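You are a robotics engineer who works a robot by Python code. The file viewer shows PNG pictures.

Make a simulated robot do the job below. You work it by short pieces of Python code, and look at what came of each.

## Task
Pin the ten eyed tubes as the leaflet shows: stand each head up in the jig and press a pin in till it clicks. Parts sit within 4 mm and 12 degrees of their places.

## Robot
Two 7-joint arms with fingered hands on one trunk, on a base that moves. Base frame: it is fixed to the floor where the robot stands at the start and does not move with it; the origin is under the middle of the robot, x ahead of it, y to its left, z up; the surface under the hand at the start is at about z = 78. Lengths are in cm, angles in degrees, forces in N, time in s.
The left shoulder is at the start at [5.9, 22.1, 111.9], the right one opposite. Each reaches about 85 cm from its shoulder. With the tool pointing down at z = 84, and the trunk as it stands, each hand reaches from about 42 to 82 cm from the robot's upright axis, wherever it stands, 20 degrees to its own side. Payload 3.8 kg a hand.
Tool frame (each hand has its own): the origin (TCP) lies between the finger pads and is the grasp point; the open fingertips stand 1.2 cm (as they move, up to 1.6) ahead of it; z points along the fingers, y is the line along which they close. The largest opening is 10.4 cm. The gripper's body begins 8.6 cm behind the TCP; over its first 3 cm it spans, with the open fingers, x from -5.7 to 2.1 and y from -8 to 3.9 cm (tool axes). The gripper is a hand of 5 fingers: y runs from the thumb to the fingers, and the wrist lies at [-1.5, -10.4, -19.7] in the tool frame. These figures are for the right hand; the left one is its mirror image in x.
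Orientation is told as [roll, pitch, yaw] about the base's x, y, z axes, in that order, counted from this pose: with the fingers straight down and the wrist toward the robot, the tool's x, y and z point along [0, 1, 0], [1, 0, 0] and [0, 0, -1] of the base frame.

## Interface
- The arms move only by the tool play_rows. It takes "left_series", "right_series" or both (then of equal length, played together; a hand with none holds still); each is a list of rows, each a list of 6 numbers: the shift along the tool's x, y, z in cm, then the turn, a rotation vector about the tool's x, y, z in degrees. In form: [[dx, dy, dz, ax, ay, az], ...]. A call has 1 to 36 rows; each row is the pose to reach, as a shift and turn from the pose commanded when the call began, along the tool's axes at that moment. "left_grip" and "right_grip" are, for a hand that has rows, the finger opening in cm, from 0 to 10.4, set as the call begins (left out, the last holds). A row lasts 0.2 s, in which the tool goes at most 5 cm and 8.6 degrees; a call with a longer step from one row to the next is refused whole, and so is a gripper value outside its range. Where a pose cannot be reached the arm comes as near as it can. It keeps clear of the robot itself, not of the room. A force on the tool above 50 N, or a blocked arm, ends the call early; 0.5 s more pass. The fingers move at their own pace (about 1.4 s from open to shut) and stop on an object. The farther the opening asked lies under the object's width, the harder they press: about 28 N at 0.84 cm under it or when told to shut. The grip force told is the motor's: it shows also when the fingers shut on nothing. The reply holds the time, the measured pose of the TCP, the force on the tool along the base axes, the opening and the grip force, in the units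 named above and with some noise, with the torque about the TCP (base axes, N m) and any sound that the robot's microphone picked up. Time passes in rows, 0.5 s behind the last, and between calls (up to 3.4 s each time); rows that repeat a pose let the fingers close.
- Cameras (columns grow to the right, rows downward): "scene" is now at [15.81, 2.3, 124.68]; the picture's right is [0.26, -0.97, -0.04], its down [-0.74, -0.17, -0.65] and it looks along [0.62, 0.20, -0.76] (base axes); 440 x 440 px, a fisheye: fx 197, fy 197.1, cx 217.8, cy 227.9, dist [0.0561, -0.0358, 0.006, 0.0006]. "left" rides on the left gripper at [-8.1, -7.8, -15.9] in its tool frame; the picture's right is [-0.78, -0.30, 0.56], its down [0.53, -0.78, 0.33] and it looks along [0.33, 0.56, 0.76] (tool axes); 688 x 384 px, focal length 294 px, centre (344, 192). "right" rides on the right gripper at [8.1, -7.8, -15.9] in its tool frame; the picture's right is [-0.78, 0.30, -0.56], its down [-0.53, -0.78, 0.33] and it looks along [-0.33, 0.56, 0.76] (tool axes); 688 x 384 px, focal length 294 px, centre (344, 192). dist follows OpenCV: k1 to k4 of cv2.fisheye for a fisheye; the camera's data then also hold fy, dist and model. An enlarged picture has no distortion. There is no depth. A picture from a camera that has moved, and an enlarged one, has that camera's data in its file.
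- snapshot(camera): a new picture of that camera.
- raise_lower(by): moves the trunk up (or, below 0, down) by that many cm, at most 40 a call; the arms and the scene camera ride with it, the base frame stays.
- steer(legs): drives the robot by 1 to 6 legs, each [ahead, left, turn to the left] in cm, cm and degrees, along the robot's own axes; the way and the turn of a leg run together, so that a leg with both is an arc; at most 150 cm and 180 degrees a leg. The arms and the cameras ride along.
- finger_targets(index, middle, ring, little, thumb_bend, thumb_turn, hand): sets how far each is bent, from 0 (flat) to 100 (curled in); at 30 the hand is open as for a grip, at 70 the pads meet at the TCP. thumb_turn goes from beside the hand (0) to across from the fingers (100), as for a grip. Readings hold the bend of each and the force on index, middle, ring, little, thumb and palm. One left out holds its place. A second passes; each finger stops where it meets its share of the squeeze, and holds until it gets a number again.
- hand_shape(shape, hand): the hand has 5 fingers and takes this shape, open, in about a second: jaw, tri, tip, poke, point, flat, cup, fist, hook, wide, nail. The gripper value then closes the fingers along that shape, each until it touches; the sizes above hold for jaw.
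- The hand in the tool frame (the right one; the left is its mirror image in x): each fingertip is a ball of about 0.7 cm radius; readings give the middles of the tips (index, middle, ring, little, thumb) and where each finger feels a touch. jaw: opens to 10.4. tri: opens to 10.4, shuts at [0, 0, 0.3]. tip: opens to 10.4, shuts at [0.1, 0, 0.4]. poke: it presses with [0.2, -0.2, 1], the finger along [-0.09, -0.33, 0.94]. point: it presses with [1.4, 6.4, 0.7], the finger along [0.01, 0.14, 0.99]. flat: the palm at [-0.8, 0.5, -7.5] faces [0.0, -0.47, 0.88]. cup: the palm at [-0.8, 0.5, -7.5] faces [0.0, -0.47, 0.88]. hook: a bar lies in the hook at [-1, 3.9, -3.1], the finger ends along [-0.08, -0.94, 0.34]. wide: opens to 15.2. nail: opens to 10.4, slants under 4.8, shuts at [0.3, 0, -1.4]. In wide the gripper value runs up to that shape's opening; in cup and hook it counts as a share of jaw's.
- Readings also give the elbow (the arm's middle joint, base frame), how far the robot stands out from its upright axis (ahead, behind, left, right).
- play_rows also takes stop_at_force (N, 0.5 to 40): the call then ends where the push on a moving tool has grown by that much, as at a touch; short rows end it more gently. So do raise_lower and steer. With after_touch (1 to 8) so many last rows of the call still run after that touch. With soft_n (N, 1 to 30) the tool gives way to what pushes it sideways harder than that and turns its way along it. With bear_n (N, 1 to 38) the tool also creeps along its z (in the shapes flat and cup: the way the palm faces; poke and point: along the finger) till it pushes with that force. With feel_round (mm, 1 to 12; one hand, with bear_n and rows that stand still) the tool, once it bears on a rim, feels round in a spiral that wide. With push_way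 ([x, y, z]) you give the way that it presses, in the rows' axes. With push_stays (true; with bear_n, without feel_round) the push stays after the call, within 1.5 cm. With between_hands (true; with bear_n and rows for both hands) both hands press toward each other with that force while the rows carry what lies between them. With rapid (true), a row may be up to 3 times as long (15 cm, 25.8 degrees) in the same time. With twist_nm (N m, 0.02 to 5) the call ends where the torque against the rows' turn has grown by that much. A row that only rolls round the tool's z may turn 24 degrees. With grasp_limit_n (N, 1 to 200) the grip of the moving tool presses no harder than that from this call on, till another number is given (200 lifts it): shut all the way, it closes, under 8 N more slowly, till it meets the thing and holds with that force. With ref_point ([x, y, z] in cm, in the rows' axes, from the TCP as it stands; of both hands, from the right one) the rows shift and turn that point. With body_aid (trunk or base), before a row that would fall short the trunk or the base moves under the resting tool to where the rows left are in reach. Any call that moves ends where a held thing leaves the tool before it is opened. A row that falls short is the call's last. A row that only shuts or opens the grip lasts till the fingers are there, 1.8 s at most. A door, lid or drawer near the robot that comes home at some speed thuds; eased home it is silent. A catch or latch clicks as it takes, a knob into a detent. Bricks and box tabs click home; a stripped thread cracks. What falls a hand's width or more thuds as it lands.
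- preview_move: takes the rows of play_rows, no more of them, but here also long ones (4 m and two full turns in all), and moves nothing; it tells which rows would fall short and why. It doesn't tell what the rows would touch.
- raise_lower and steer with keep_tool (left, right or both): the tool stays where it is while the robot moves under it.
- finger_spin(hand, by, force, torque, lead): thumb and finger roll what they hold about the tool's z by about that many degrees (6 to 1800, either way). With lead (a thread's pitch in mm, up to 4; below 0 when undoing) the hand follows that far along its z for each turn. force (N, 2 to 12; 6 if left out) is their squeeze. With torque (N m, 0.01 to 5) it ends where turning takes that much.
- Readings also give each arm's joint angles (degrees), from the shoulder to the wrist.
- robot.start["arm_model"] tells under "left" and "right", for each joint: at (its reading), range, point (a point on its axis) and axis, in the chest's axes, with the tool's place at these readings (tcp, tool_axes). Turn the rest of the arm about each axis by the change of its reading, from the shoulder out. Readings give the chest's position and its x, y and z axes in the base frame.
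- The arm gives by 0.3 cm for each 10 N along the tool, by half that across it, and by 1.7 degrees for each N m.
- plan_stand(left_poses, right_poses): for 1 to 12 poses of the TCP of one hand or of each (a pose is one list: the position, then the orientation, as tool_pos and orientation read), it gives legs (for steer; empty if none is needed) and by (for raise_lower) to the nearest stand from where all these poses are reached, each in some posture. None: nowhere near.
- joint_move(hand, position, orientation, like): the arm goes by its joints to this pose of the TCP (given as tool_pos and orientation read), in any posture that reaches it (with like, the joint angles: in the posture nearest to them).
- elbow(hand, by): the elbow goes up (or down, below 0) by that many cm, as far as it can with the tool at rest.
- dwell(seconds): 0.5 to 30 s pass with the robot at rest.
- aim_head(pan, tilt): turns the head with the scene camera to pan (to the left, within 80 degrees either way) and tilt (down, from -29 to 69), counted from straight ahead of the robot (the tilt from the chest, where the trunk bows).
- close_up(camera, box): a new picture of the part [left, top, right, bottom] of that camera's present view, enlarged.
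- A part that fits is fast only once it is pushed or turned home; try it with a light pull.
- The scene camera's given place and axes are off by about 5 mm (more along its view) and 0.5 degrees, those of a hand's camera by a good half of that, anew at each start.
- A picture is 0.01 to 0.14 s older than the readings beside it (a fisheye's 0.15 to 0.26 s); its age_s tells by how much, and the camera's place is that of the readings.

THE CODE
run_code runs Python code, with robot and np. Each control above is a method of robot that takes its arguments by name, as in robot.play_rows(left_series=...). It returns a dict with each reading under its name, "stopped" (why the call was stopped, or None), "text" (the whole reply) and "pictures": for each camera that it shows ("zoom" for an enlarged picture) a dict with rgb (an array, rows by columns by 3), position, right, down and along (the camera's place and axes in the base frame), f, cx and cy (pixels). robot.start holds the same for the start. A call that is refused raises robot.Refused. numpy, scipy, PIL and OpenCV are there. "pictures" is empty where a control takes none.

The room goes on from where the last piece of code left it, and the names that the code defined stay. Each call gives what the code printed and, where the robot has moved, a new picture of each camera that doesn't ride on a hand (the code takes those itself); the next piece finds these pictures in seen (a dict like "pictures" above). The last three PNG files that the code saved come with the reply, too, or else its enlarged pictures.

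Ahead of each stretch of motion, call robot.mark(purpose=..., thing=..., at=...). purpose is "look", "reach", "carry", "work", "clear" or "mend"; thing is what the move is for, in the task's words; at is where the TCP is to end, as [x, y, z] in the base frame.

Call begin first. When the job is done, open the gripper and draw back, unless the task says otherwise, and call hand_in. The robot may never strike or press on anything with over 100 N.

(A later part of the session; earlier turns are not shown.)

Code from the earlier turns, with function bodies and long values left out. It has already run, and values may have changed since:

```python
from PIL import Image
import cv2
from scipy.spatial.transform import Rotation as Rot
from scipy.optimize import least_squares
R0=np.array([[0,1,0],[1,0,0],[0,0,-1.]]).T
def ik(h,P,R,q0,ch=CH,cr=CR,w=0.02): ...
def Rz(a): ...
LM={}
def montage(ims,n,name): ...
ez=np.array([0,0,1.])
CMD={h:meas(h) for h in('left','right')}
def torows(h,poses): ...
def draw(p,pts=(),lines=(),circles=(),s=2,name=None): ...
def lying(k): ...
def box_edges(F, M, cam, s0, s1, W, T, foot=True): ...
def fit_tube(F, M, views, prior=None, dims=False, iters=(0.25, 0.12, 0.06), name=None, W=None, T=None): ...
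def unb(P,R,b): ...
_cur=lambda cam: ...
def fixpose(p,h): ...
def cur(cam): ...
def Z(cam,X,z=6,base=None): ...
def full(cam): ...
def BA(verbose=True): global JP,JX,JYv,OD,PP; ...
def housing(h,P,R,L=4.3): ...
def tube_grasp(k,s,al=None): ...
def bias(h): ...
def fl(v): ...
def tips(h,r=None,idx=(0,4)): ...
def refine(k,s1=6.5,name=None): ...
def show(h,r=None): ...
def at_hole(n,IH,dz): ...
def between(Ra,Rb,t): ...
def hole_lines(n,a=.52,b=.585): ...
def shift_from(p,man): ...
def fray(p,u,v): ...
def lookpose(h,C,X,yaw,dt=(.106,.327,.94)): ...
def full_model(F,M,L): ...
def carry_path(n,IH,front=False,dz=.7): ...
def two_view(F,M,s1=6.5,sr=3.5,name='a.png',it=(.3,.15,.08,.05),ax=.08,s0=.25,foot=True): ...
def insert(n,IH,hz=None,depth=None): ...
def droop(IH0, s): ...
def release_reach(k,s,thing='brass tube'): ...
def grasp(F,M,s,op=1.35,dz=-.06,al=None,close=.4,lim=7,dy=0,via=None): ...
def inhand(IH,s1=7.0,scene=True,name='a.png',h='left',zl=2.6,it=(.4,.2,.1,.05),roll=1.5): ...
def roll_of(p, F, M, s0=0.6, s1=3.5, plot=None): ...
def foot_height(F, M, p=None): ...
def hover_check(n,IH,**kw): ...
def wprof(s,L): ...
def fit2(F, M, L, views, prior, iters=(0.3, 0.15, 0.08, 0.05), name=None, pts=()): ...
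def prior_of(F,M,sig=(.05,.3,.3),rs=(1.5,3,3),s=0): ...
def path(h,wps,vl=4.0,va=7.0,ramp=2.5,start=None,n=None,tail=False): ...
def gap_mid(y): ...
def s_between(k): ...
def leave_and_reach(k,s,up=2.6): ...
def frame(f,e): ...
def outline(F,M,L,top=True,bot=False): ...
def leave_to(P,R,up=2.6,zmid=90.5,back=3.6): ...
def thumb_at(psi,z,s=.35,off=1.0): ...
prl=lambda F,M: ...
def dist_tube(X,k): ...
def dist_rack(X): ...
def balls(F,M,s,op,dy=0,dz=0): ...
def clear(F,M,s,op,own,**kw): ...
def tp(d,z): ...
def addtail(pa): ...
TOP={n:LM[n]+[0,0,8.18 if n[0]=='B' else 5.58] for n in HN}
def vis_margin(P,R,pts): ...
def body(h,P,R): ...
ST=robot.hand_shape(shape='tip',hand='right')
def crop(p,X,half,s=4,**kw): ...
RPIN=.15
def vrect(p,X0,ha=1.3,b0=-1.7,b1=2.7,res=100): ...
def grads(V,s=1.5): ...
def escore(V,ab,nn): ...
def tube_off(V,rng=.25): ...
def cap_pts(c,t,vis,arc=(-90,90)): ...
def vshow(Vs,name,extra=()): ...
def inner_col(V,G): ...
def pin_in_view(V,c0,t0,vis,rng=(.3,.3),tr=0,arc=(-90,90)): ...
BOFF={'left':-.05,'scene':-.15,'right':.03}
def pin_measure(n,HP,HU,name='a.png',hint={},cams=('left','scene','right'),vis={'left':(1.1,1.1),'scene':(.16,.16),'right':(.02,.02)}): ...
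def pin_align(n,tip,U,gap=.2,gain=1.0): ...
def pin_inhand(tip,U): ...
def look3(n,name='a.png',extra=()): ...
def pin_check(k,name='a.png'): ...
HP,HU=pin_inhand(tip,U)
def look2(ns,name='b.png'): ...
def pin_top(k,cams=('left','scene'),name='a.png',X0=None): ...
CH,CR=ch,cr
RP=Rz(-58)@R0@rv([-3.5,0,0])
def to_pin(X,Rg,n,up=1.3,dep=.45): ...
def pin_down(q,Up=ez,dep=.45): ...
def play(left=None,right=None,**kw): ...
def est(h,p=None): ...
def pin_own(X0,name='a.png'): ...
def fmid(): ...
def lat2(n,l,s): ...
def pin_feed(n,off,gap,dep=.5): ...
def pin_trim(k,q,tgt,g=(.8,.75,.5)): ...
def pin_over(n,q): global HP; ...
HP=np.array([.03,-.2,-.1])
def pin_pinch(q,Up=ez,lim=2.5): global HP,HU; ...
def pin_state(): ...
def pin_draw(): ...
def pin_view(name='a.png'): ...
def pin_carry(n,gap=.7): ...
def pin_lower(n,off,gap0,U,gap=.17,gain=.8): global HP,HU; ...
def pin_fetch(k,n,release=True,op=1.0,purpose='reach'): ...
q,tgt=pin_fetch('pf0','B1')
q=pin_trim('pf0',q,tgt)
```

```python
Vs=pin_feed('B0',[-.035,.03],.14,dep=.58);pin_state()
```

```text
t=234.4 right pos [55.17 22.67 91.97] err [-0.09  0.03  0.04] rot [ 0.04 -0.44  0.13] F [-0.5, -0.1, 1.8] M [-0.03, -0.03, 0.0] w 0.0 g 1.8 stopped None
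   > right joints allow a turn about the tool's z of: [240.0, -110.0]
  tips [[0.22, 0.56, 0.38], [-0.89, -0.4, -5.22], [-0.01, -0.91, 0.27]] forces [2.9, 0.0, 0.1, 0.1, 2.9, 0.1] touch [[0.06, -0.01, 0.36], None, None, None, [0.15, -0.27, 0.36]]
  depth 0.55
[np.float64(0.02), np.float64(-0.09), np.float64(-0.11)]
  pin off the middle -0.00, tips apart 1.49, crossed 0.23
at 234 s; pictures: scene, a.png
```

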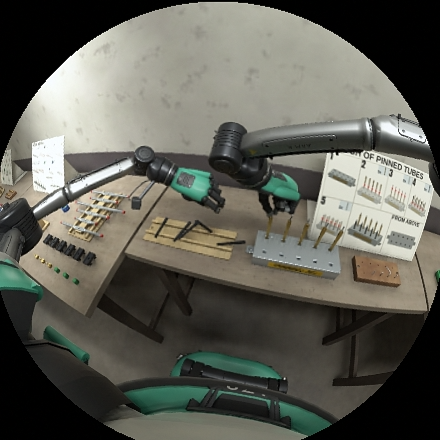

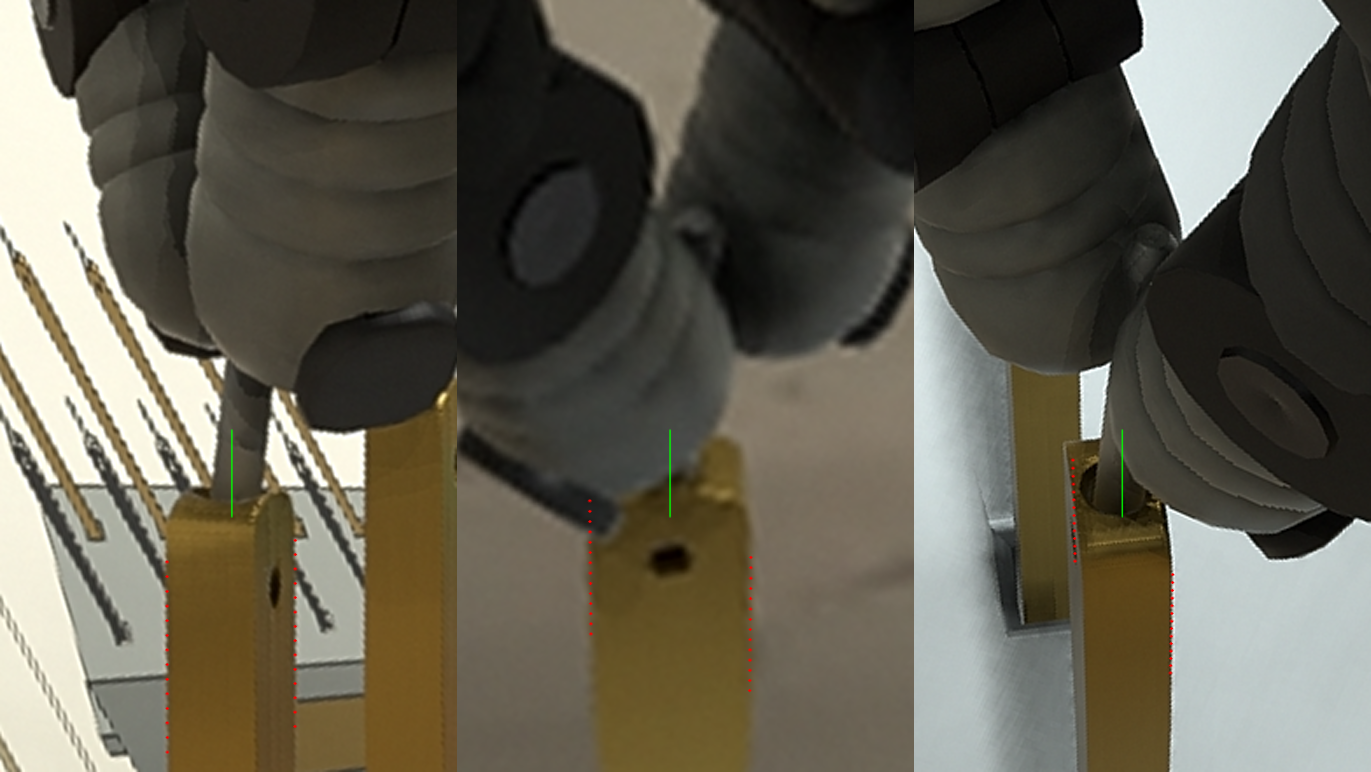

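```python
fd=np.array([-.09,-.33,.94]);fd/=np.linalg.norm(fd)
def press_R(psi):
    Rr=Rz(psi)@R0;return Rot.align_vectors([-ez],[Rr@fd])[0].as_matrix()@Rr
RK=press_R(-55);KB=np.array([.2,-.2,1])-.7*fd
for n in ('B0','B2','B4','F0','F4'):
    q_,e,mar,el=ik('right',TOP[n]+[0,0,2.5],RK,ST['right_joint angles'],CH,CR);print(n,q_.round(),round(e,2),round(mar),el.round())
Pk=TOP['B0']+[0,0,2.0+.7+1.5]-RK@KB
Pc,Rc=CMD['right']
pa=path('right',[(Pc+[0,0,1.6],Rc),(Pk+[0,0,.2],between(Rc,RK,.7)),(Pk,RK)],vl=2.5,va=6,tail=True)
print(len(pa),robot.preview_move(right_series=torows('right',pa))['text'])
B=body('right',Pk,RK);print(np.linalg.norm(B[:,None]-body('left',*CMD['left'])[None],axis=2).min())
```

```text
B0 [ 126.   -5. -121.   94.  -99.  101.  -33.] 0.0 14 [ 37.   6. 124.]
B2 [ 130.   10. -126.  110. -104.   98.  -31.] 0.0 17 [ 37.  -1. 126.]
B4 [ 130.   29. -129.  121. -117.   99.  -36.] 0.0 16 [ 35. -11. 124.]
F0 [ 126.   -7. -122.  101.  -96.  102.  -23.] 0.0 13 [ 37.   7. 124.]
F4 [ 131.   26. -133.  129. -115.   99.  -25.] 0.0 14 [ 35. -10. 125.]
8 every row is in reach
right fingertips at the last pose, as now bent (base frame): [[55.5, 22.6, 94.5], [52.6, 23.9, 99.4], [51.0, 23.3, 99.8], [49.9, 22.8, 100.2], [54.5, 23.6, 94.1]]
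13.549896446407603
at 234 s; pictures: scene
```

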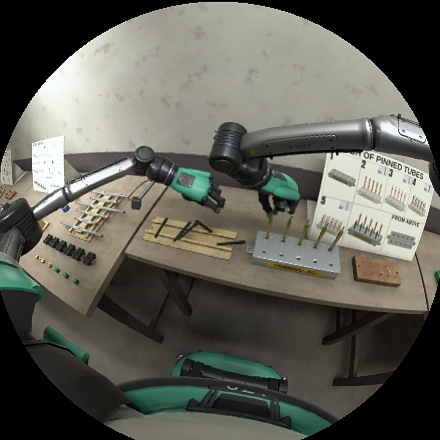

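```python
robot.mark(purpose='clear',thing='pin',at=fl(Pk))
r=play(right=[CMD['right']],right_grip=1.0)
r=play(right=pa)
robot.mark(purpose='reach',thing='pin',at=fl(Pk))
ST=robot.hand_shape(shape='poke',hand='right');print(ST['right_fingertips'],ST['right_bend'],ST['right_gripper_width'],KB)
def pin_up(n,h0=2.0,cams=('left','scene'),rng=.4):
    # top of the pin that stands in tube n, from the tube's own top
    X0=TOP[n];Vs=[]
    for c in cams:
        V=vrect(Z(c,X0+[0,0,.9],12 if c=='scene' else 6),X0,ha=1.3,b0=-1.7,b1=3.6);grads(V,2);V['cam']=c+'_';tube_off(V)
        if n[0]=='F': V['gam']=.6
        c0=V['to'](X0+[0,0,h0-RPIN])+[V['off'],BOFF[c]];best=(-1,)
        bs=np.array([V['off'],BOFF[c]])
        for da in np.arange(-rng,rng+.001,.01):
            cc=c0+[da,0];d=bs+[.25*da,0]-cc;t=np.arctan2(d[0],d[1]);Q,N=cap_pts(0,t,(.55*np.linalg.norm(d),)*2)
            G=cc+np.arange(-.35,.35,.01)[:,None]*[np.sin(t),np.cos(t)]
            e=np.minimum(escore(V,G[:,None]+Q[None],N[None]),.35);s=.5*e[:,:13].mean(1)+.5*e[:,13:].mean(1);i=s.argmax()
            if s[i]>best[0]: best=(s[i],G[i],Q)
        V['c']=best[1];V['Q']=best[1]+best[2];Vs.append(V)
    def res(C): return np.concatenate([(V['to'](C)-V['c']+[V['off'],BOFF[V['cam'][:-1]]])/[.02,.04 if V['cam']=='left_' else .3] for V in Vs])
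    C=least_squares(res,X0+[0,0,h0]).x;top=C+[0,0,RPIN];print(' ',n,'pin top - tube top',top-X0,'tube offs',[round(float(V['off']),2) for V in Vs]);return top,Vs
BOFF['scene']=-.03
PT={};VV=[]
for n in ('B0','B1','B2','B3','B4'):
    PT[n],Vs=pin_up(n);VV+=Vs
T=tips('right',idx=(0,))[0];print('ball',T-TOP['B0'])
vshow(VV[:2],'a.png',[T])
def vmont(VV,name,k=.62):
    out=[]
    for V in VV:
        vshow([V],'t.png');out.append(cv2.resize(np.array(Image.open('t.png'))[150:800,60:400],None,fx=k,fy=k,interpolation=cv2.INTER_AREA))
    montage(out[::2]+out[1::2],len(VV)//2,name)
vmont(VV,'b.png',.8)
draw(Z('right',T,3),circles=[(T,.7)],name='c.png')
```

```text
t=235.7 right pos [55.1  22.67 91.92] err [-0.16  0.03 -0.01] rot [-0.01 -0.36  0.12] F [-0.8, 0.2, 0.7] M [0.0, -0.02, -0.01] w 0.74 g 0.0 stopped None
   > left_mean force: [-0.15, 0.15, -0.03]
   > right_mean force: [0.07, 0.04, 1.05]
   > right joints allow a turn about the tool's z of: [240.0, -110.0]
t=237.8 right pos [54.88 22.83 94.7 ] err [-0.17 -0.   -0.03] rot [-0.2   0.06 -0.03] F [-0.2, 0.5, -0.4] M [0.01, 0.0, -0.02] w 0.78 g 0.0 stopped None
   > right joints allow a turn about the tool's z of: [230.0, -120.0]
[[0.17, 0.58, 0.56], [-0.92, -0.43, -4.43], [-2.47, -0.72, -5.19], [-3.79, -0.88, -5.58], [1.06, 0.18, -3.76]] [66.0, 91.0, 93.0, 92.0, 100.0, 93.0] 0.0 [0.26 0.03 0.34]
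  B0 pin top - tube top [-0.18 -0.14  2.08] tube offs [0.11, 0.01]
  B1 pin top - tube top [-0.08 -0.19  2.12] tube offs [0.08, 0.02]
  B2 pin top - tube top [-0.17  0.21  2.13] tube offs [0.09, -0.02]
  B3 pin top - tube top [-0.11 -0.12  1.99] tube offs [0.07, 0.01]
  B4 pin top - tube top [0.09 0.08 1.78] tube offs [0.11, 0.06]
ball [ 0.16 -0.5   4.14]
at 239 s; pictures: scene, t.png, b.png, c.png
```

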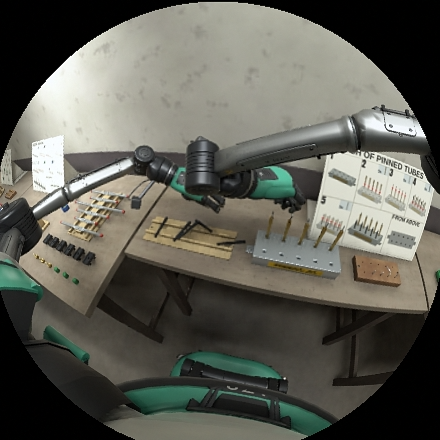

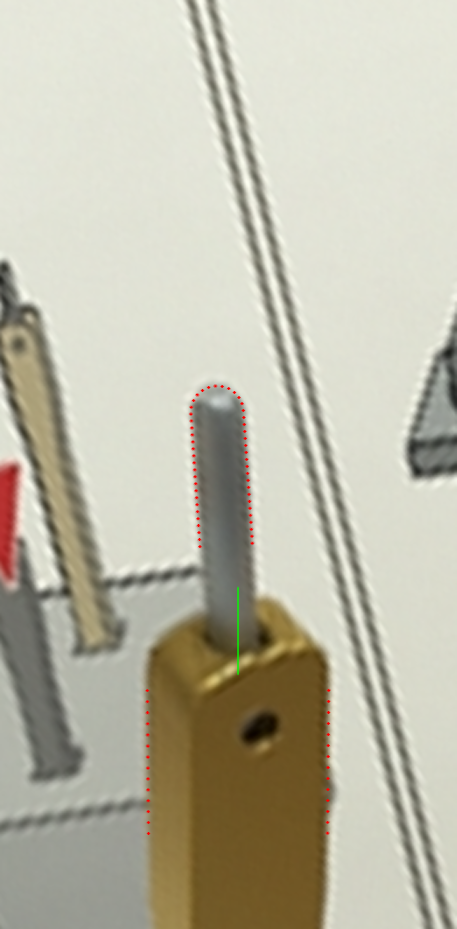

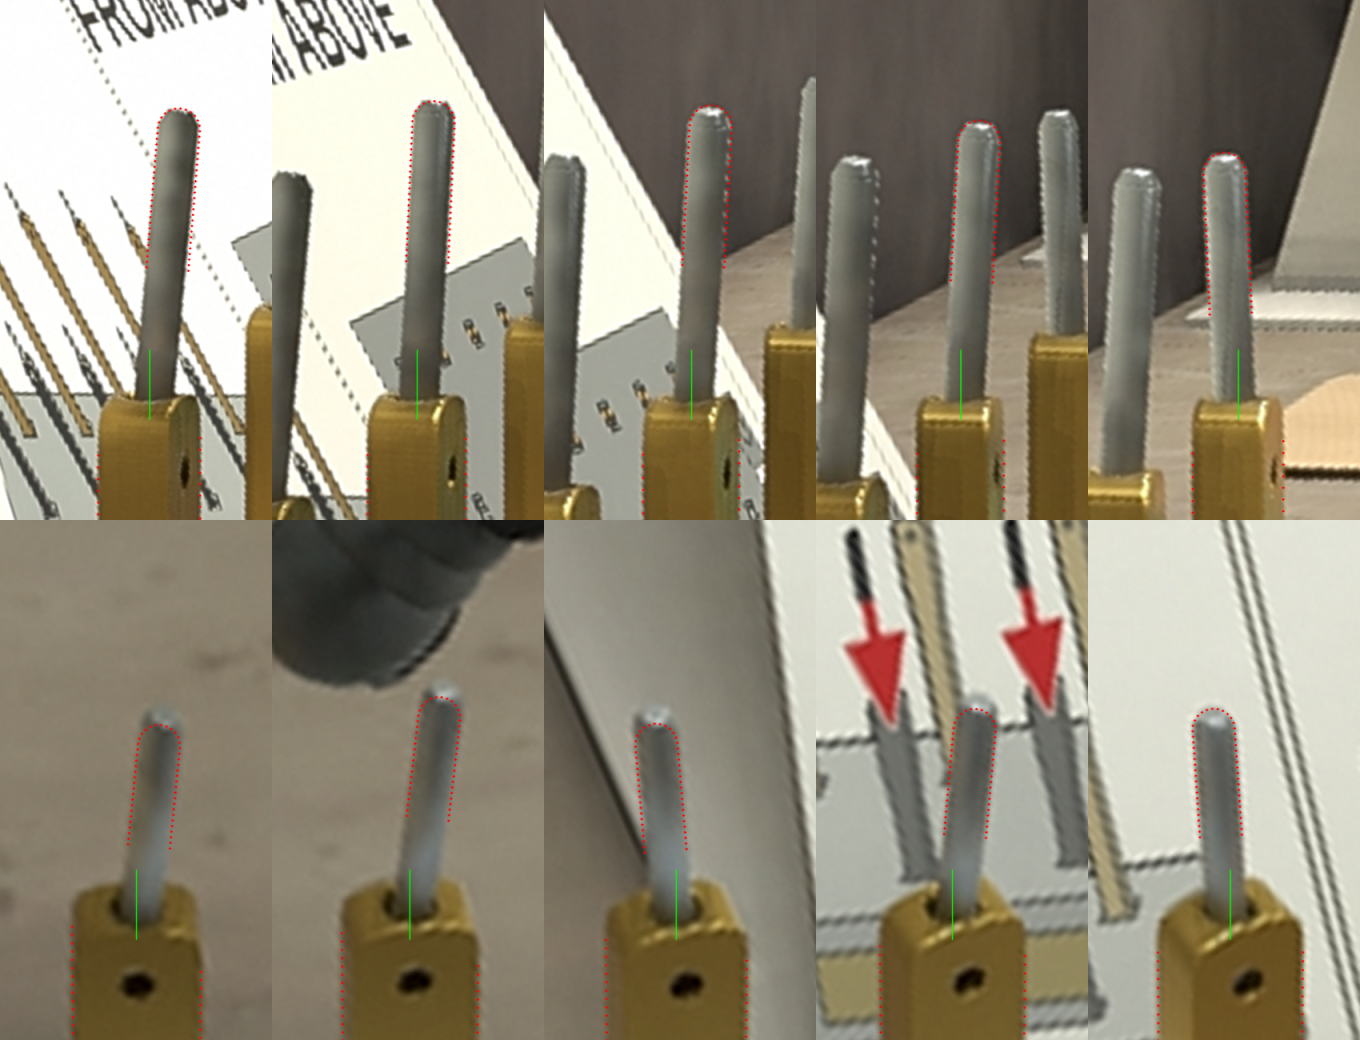

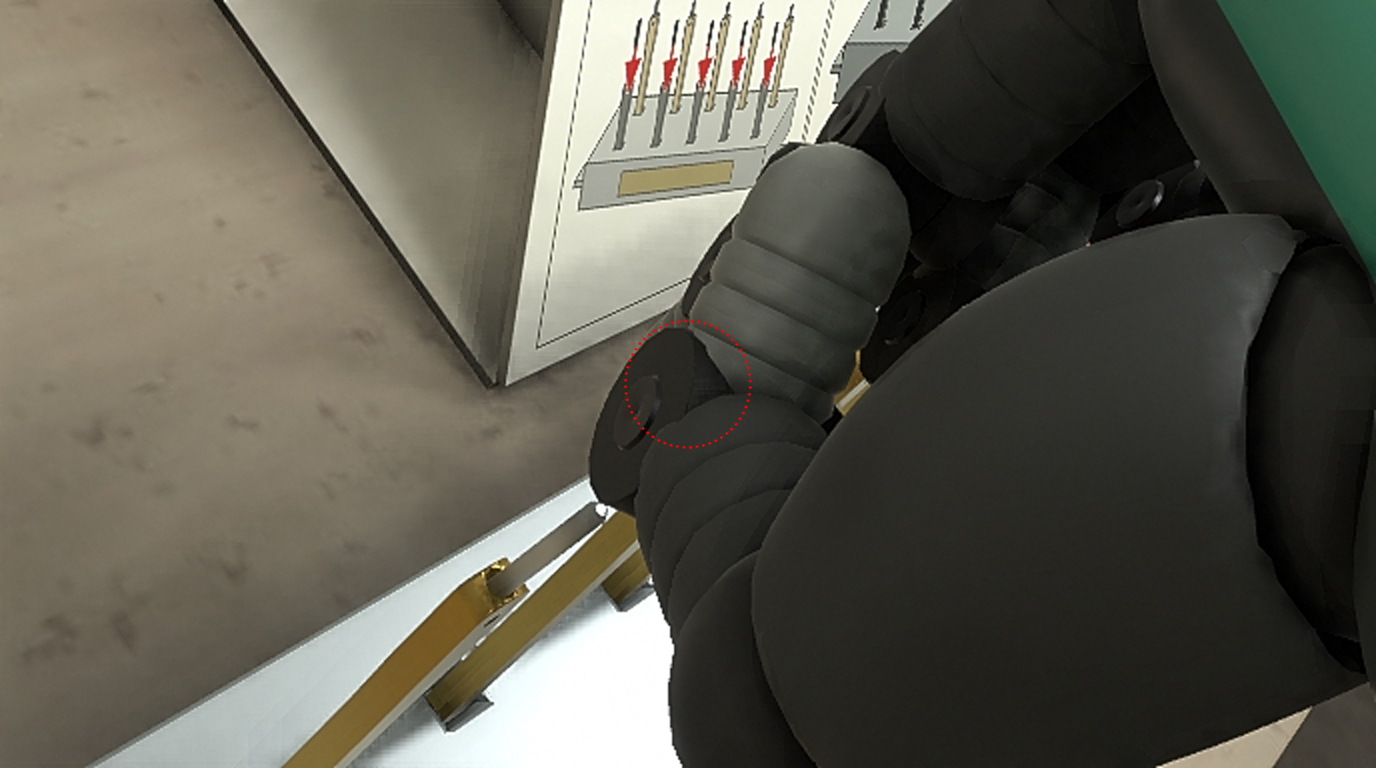

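```python
TT5=tips('right',idx=(0,1,2,3,4));print(TT5-TOP['B0'])
X=TOP['B0']+[0,0,5]
montage([crop(Z(c,X,z),X,7,s=2,circles=[(t,.7) for t in TT5]) for c,z in(('left',2.2),('scene',5))],2,'a.png')
Vs=[]
for c in ('left','scene'):
    V=vrect(Z(c,TOP['B0']+[0,0,3],10 if c=='scene' else 4),TOP['B0'],ha=2,b0=-.3,b1=6.0 if c=='left' else 5);V['off']=0;Vs.append(V)
vshow(Vs,'b.png',[T])
```

```text
[[ 0.16 -0.5   4.14]
 [-2.57  0.76  8.39]
 [-4.17  0.25  8.87]
 [-5.43 -0.31  9.07]
 [-0.47  1.29  8.14]]
at 239 s; pictures: a.png, b.png
```

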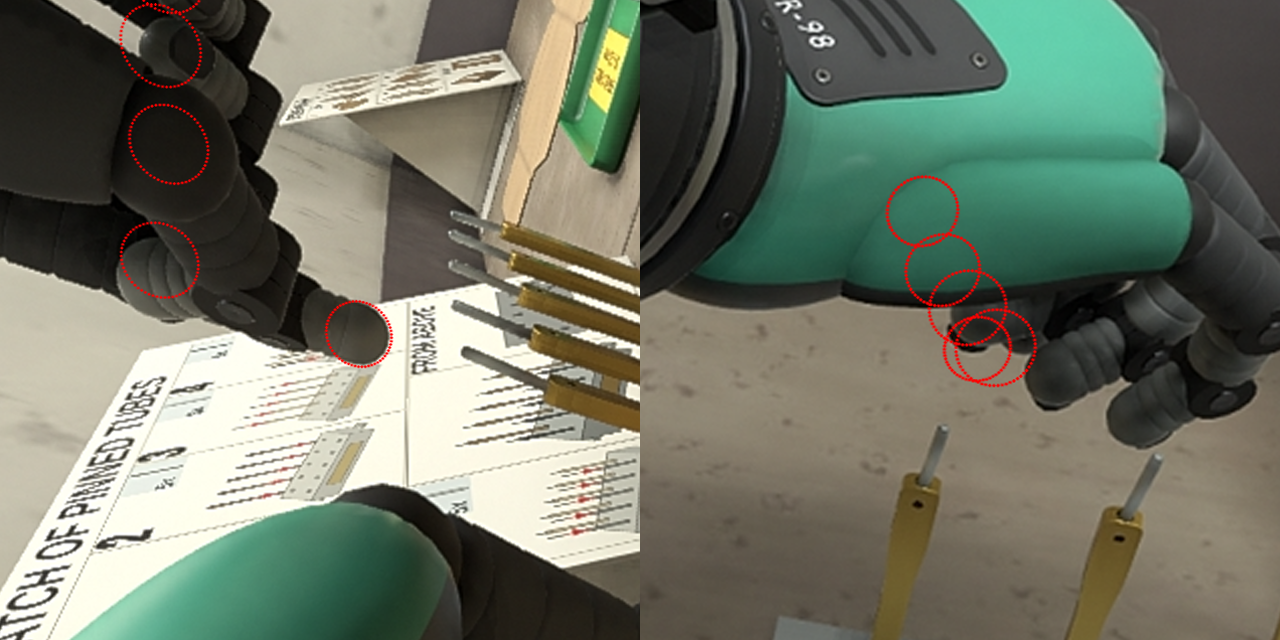

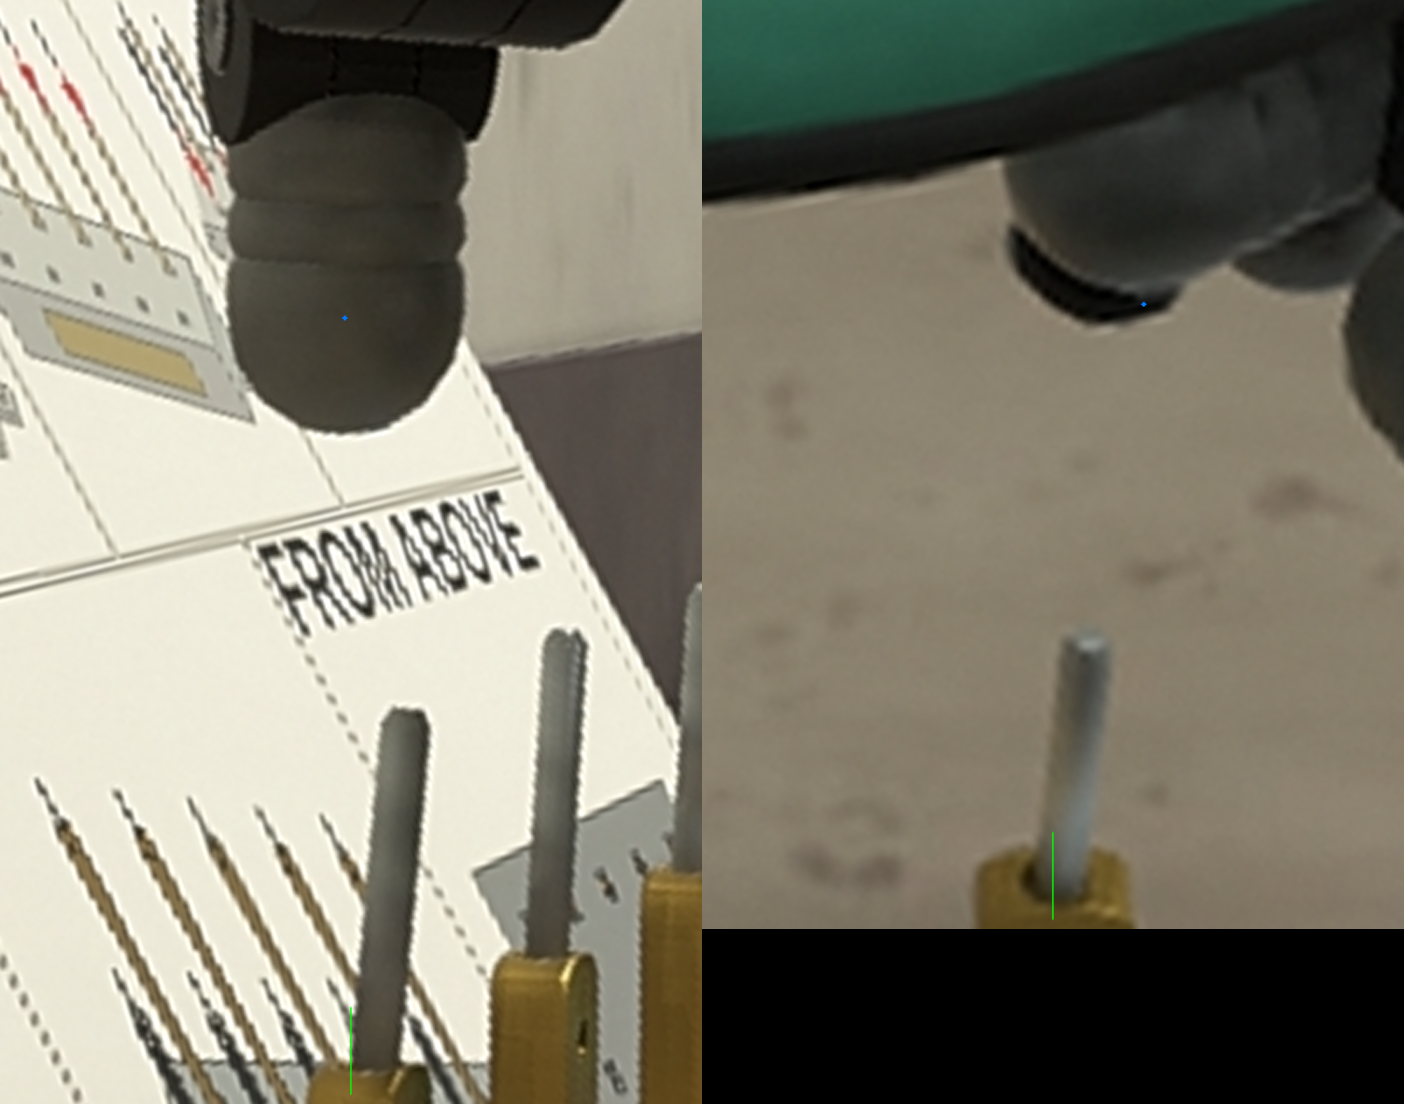

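```python
def ball_now():
    return tips('right',idx=(0,))[0]+KOFF
KOFF=np.array([.11,0,.13])
def ball_meas(n,name='a.png'):
    B=ball_now();Vs=[]
    for c in ('left','scene'):
        V=vrect(Z(c,TOP[n]+[0,0,1.4],12 if c=='scene' else 6),TOP[n],ha=1.3,b0=-1.7,b1=4.2);grads(V,2);V['cam']=c;tube_off(V)
        if n[0]=='F': V['gam']=.6
        c0=V['to'](B)+[V['off'],BOFF[c]];th=np.radians(np.arange(-100,101,10));N=np.c_[np.sin(th),-np.cos(th)]
        k=np.linalg.norm(TOP[n]-V['C'])/np.linalg.norm(B-V['C']);Q=.68*k*N
        g=np.arange(-.3,.3,.01);G=np.stack(np.meshgrid(g,g),-1).reshape(-1,2)+c0
        s=np.minimum(escore(V,G[:,None]+Q[None],N[None]),.35).mean(1);i=s.argmax();V['c']=G[i];V['Q']=G[i]+Q;Vs.append(V)
    def res(C): return np.concatenate([(V['to'](C)-V['c']+[V['off'],BOFF[V['cam']]])/[.02,.04 if V['cam']=='left' else .3] for V in Vs])
    C=least_squares(res,B).x;print('  ball seen',C-TOP[n],'by pose',B-TOP[n],'pin top',PT[n]-TOP[n]);vshow(Vs,name);return C
Pc,Rc=CMD['right'];tg=PT['B0']*.7+.3*(TOP['B0']+[0,0,2.08])+[0,0,1.15];dl=tg-ball_now()
robot.mark(purpose='reach',thing='pin',at=fl(Pc+dl))
r=play(right=[(Pc+dl*[.7,.7,.4],Rc),(Pc+dl*[1,1,.9],Rc),(Pc+dl,Rc)]);show('right')
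B=ball_meas('B0')
```

```text
t=240.5 right pos [54.64 23.24 93.54] err [-0.01  0.01 -0.15] rot [-0.2   0.06 -0.03] F [-0.7, 0.0, -0.2] M [0.04, 0.0, 0.01] w 0.0 g 0.1 stopped None
   > right joints allow a turn about the tool's z of: [230.0, -120.0]
  tips [[0.15, 0.11, 0.39], [-0.88, -0.34, -4.57], [0.62, -0.32, -4.09]] forces [0.1, 0.1, 0.0, 0.1, 0.0, 0.0] touch None
  ball seen [-0.48  0.45  3.13] by pose [-0.39  0.29  3.19] pin top [-0.18 -0.14  2.08]
at 241 s; pictures: scene, a.png
```

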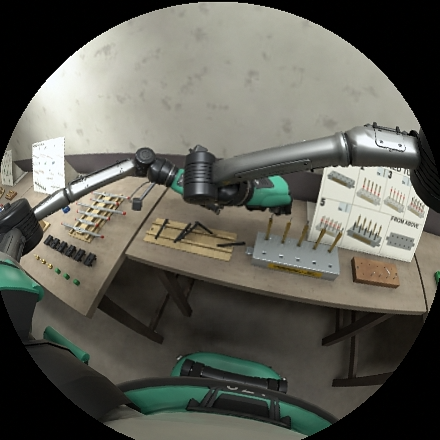

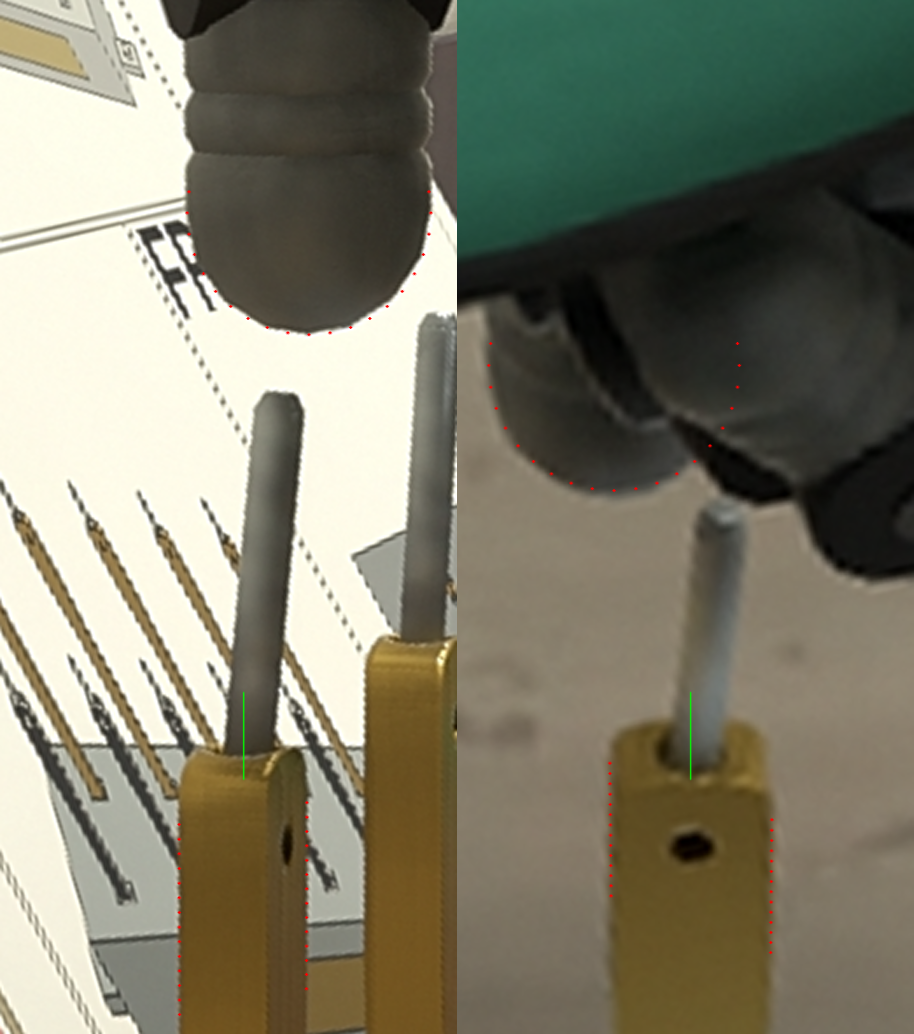

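```python
KOFF=KOFF+(B-ball_now())*.7
Pc,Rc=CMD['right'];tg=TOP['B0']+[-.13,-.1,2.9];dl=tg-B
r=play(right=[(Pc+dl*[.8,.8,.3],Rc),(Pc+dl*[1,1,.9],Rc),(Pc+dl,Rc)]);show('right')
B=ball_meas('B0')
```

```text
t=241.4 right pos [54.9  22.84 93.34] err [-0.11  0.16 -0.13] rot [-0.2   0.06 -0.03] F [0.0, -0.3, 0.7] M [0.02, 0.01, -0.02] w 0.0 g 0.0 stopped None
   > right joints allow a turn about the tool's z of: [230.0, -120.0]
  tips [[0.15, 0.11, 0.39], [-0.88, -0.34, -4.57], [0.62, -0.32, -4.09]] forces [0.1, 0.1, 0.1, 0.1, 0.1, 0.0] touch None
  ball seen [ 0.03 -0.21  2.93] by pose [-0.11 -0.11  2.92] pin top [-0.18 -0.14  2.08]
at 241 s; pictures: scene, a.png
```

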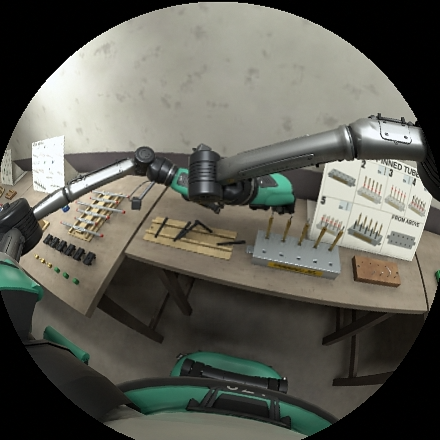

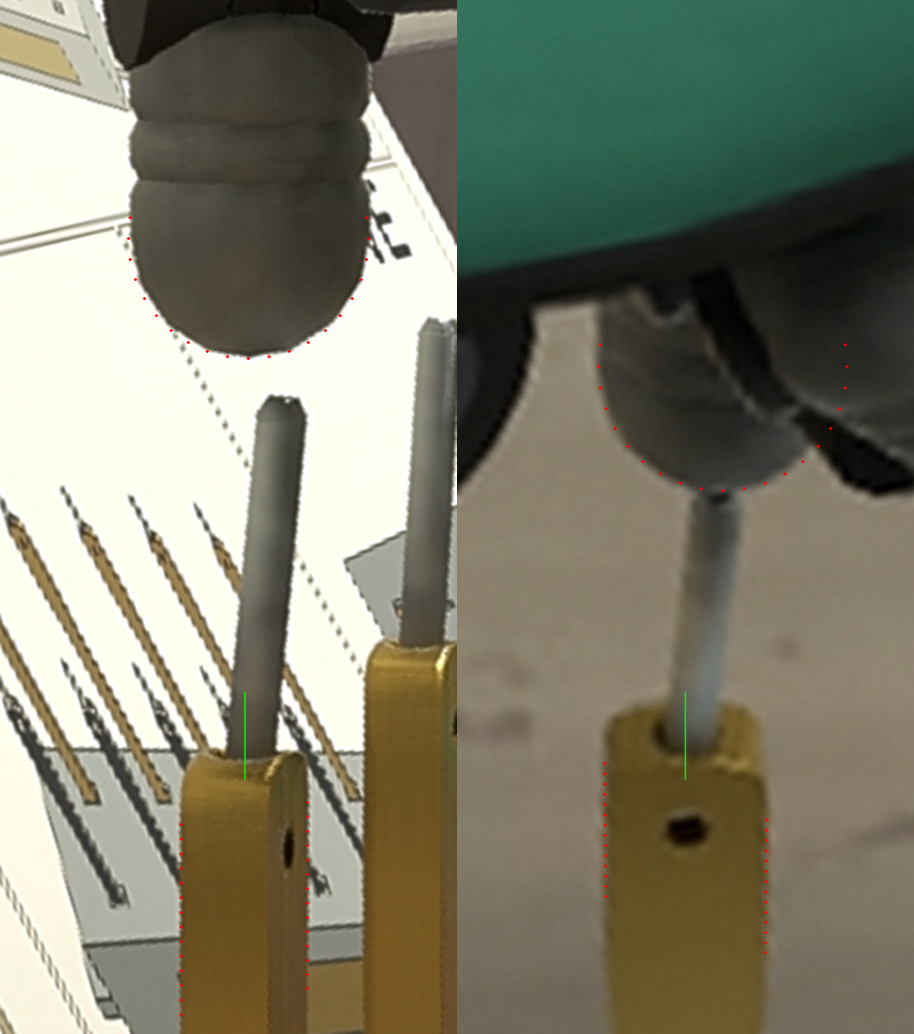

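```python
Pc,Rc=CMD['right'];z0=est('right')[0][2]
seq=[(-.13,.1,-.1),(-.13,.11,-.3),(-.1,.14,-.5),(-.07,.17,-.7),(-.05,.19,-.9),(-.05,.2,-1.15),(-.05,.2,-1.4),(-.05,.2,-1.6)]
robot.mark(purpose='work',thing='pin',at=fl(Pc+seq[-1]))
r=play(right=[(Pc+np.array(s_),Rc) for s_ in seq],stop_at_force=12);show('right')
print('went',z0-est('right')[0][2]);Vs=look3('B0')
```

```text
t=243.5 right pos [54.8  22.98 91.76] err [-0.16  0.1  -0.11] rot [-0.2   0.06 -0.03] F [0.9, 0.1, 0.5] M [-0.04, -0.01, 0.01] w 0.0 g 0.1 stopped None
   > right joints allow a turn about the tool's z of: [220.0, -120.0]
  tips [[0.16, 0.03, 0.27], [-0.88, -0.34, -4.57], [0.62, -0.32, -4.09]] forces [1.2, 0.0, 0.1, 0.0, 0.1, 0.1] touch [[-0.38, 0.26, 0.57], None, None, None, None]
went 1.6115711334773408
[np.float64(0.15), np.float64(0.25), np.float64(0.22)]
at 244 s; pictures: scene, a.png
```

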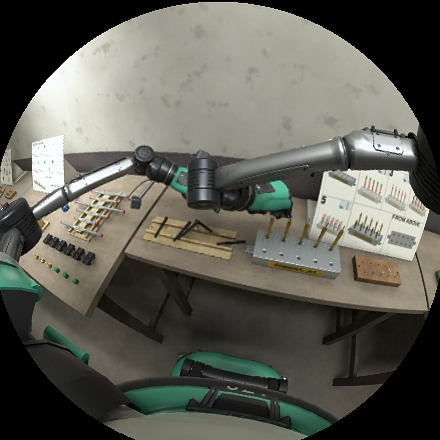

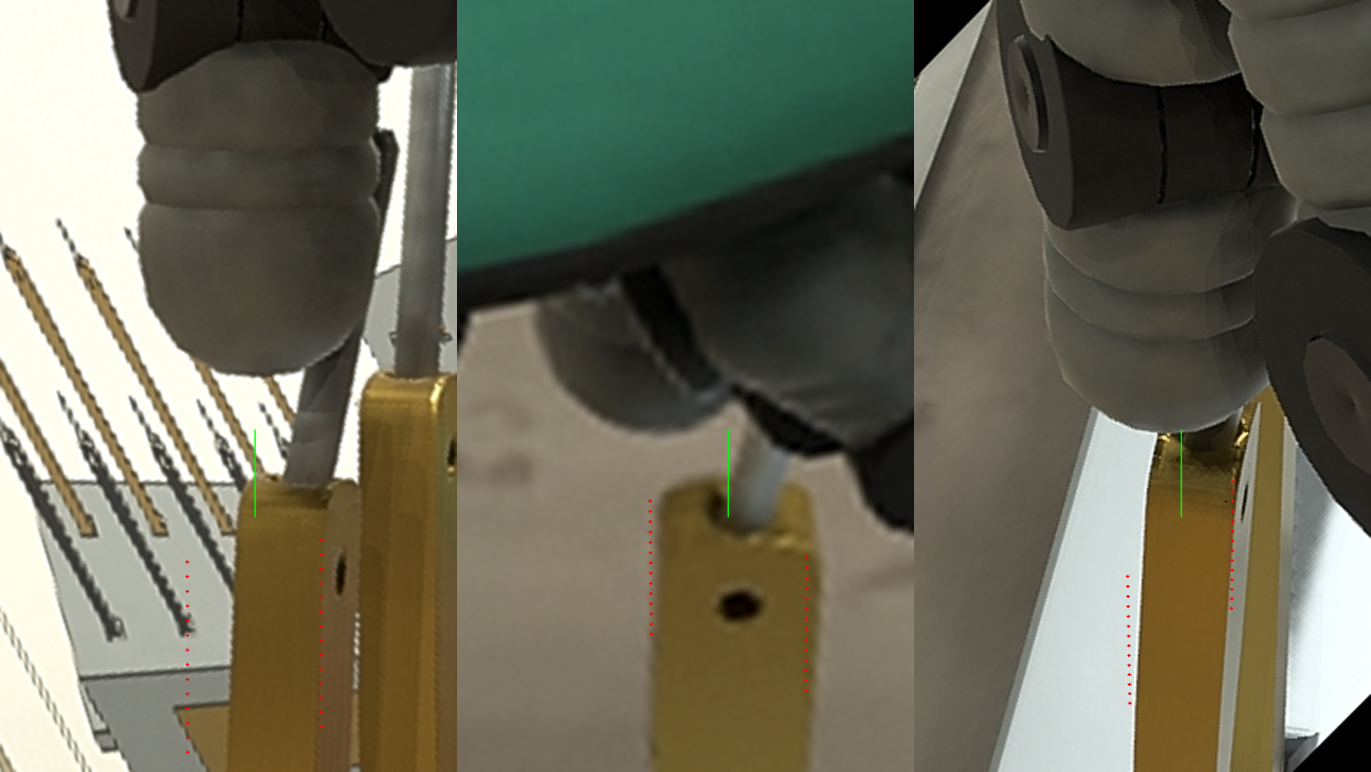

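```python
Pc,Rc=CMD['right'];aw=-Rc@np.array([-.54,.23,.3]);aw[2]=0;aw/=np.linalg.norm(aw);print(aw)
KOFF=np.array([.13,.1,.08])
bl=ball_now()-Pc;tg=PT['B4']+[0,0,1.15]-bl
pa=[(Pc+.35*aw+[0,0,.03],Rc),(Pc+.7*aw+[0,0,.3],Rc)]
pa+=path('right',[(Pc+.7*aw+[0,-.3,2.2],Rc),(np.array([tg[0],(Pc[1]+tg[1])/2,Pc[2]+2.9]),Rc),(tg+[0,1.2,1.2],Rc),(tg+[0,0,.5],Rc)],vl=3.6,start=pa[-1])+[(tg+[0,0,.1],Rc),(tg,Rc)]
print([(p+bl-TOP['B2']).round(1).tolist() for p,_ in pa])
robot.mark(purpose='mend',thing='pin',at=fl(tg))
r=play(right=pa);show('right')
B=ball_meas('B4')
PT['B0'],Vs=pin_up('B0',rng=.6);vshow(Vs,'b.png')
```

```text
[0.39 0.92 0.  ]
[[0.2, 9.7, 1.4], [0.3, 10.0, 1.7], [0.3, 10.0, 2.3], [0.3, 9.4, 3.7], [0.1, 6.6, 4.1], [-0.0, 3.0, 4.2], [-0.1, -0.6, 4.3], [-0.1, -4.2, 4.3], [-0.1, -7.0, 4.2], [-0.1, -8.7, 3.8], [-0.1, -9.1, 3.4], [-0.1, -9.1, 3.0], [-0.1, -9.1, 2.9]]
t=246.4 right pos [54.67  4.51 93.42] err [-0.14  0.12  0.02] rot [-0.01 -0.05 -0.06] F [0.3, -0.5, -0.4] M [0.02, 0.01, 0.04] w 0.0 g 0.0 stopped None
   > right joints allow a turn about the tool's z of: [240.0, -110.0]
  tips [[0.18, 0.14, 0.33], [-0.88, -0.34, -4.57], [0.62, -0.32, -4.09]] forces [0.0, 0.0, 0.0, 0.0, 0.1, 0.0] touch None
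  ball seen [0.14 0.15 2.97] by pose [0.18 0.01 2.95] pin top [0.09 0.08 1.78]
  B0 pin top - tube top [-0.31 -0.21  2.05] tube offs [0.24, -0.03]
at 246 s; pictures: scene, a.png, b.png
```

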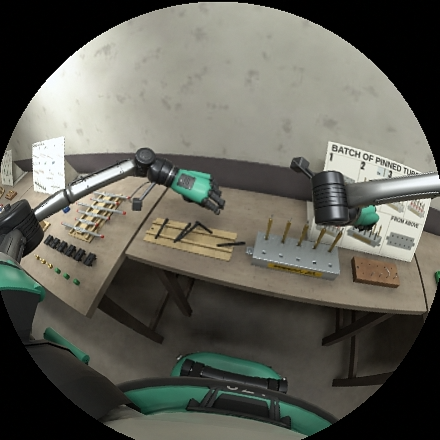

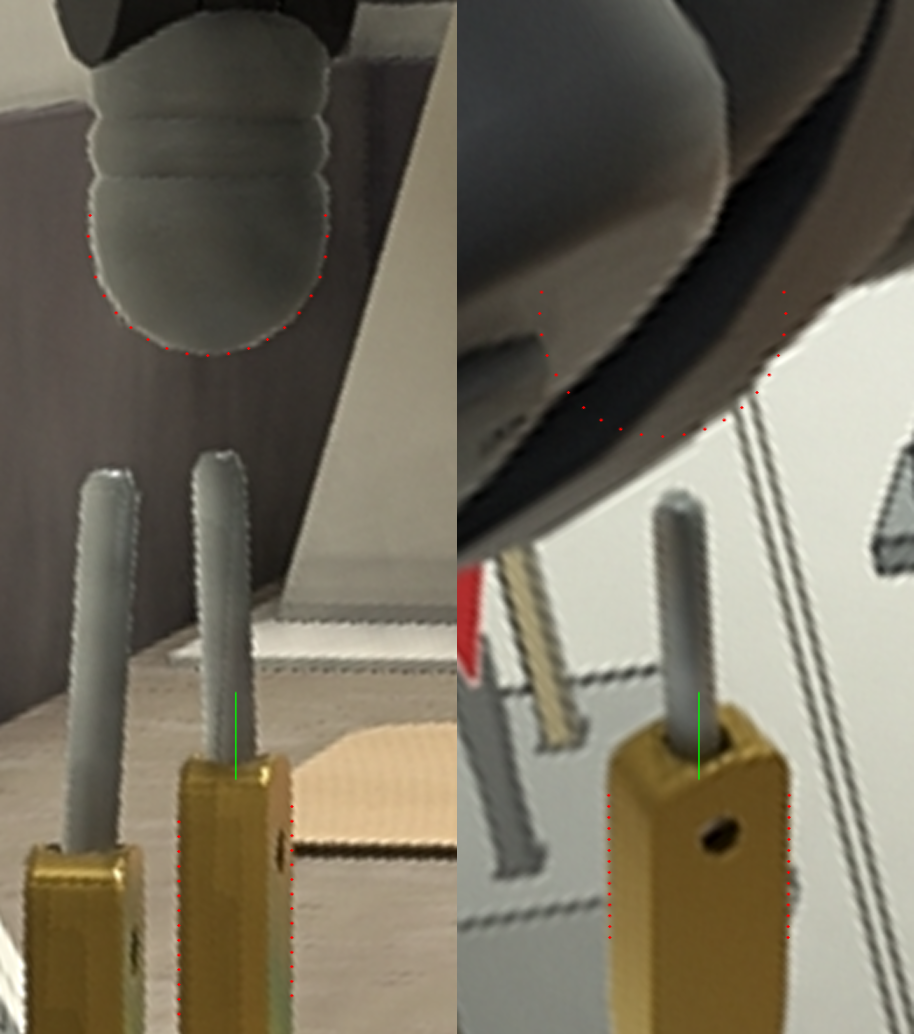

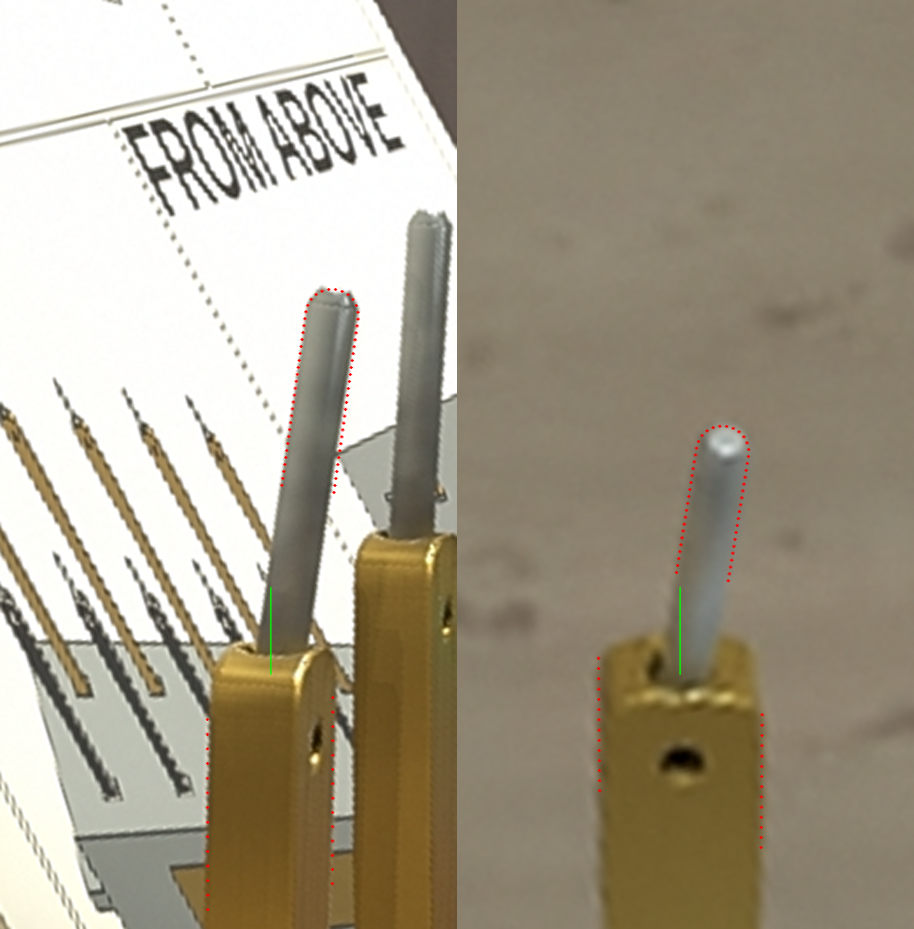

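```python
def touch_off():
    tc=ST.get('right_touch')
    if not tc or tc[0] is None: print('  no touch');return None
    d=CMD['right'][1]@(np.array(tc[0])-ST['right_fingertips'][0]);print('  touch from ball centre (base)',d,'force',ST['right_finger forces'][0]);return d
Pc,Rc=CMD['right'];z0=est('right')[0][2]
robot.mark(purpose='work',thing='pin',at=fl(Pc+[0,0,-1.4]))
r=play(right=[(Pc+np.array(s_),Rc) for s_ in [(-.03,0,-.25),(-.03,0,-.5),(-.03,0,-.68),(-.03,0,-.78)]],stop_at_force=8);show('right');touch_off()
Vs=look3('B4')
```

```text
t=247.6 right pos [54.67  4.39 92.71] err [-0.11  0.    0.09] rot [-0.13 -0.24 -0.03] F [1.2, 0.4, 3.8] M [0.02, 0.0, 0.0] w 0.0 g 0.2 stopped None
   > right joints allow a turn about the tool's z of: [240.0, -110.0]
  tips [[0.18, 0.14, 0.33], [-0.88, -0.34, -4.57], [0.62, -0.32, -4.09]] forces [3.2, 0.0, 0.0, 0.0, 0.0, 0.0] touch [[0.09, -0.07, 0.77], None, None, None, None]
  touch from ball centre (base) [-0.07  0.02 -0.49] force 3.2
[np.float64(0.0), np.float64(0.06), np.float64(0.09)]
at 248 s; pictures: scene, a.png
```

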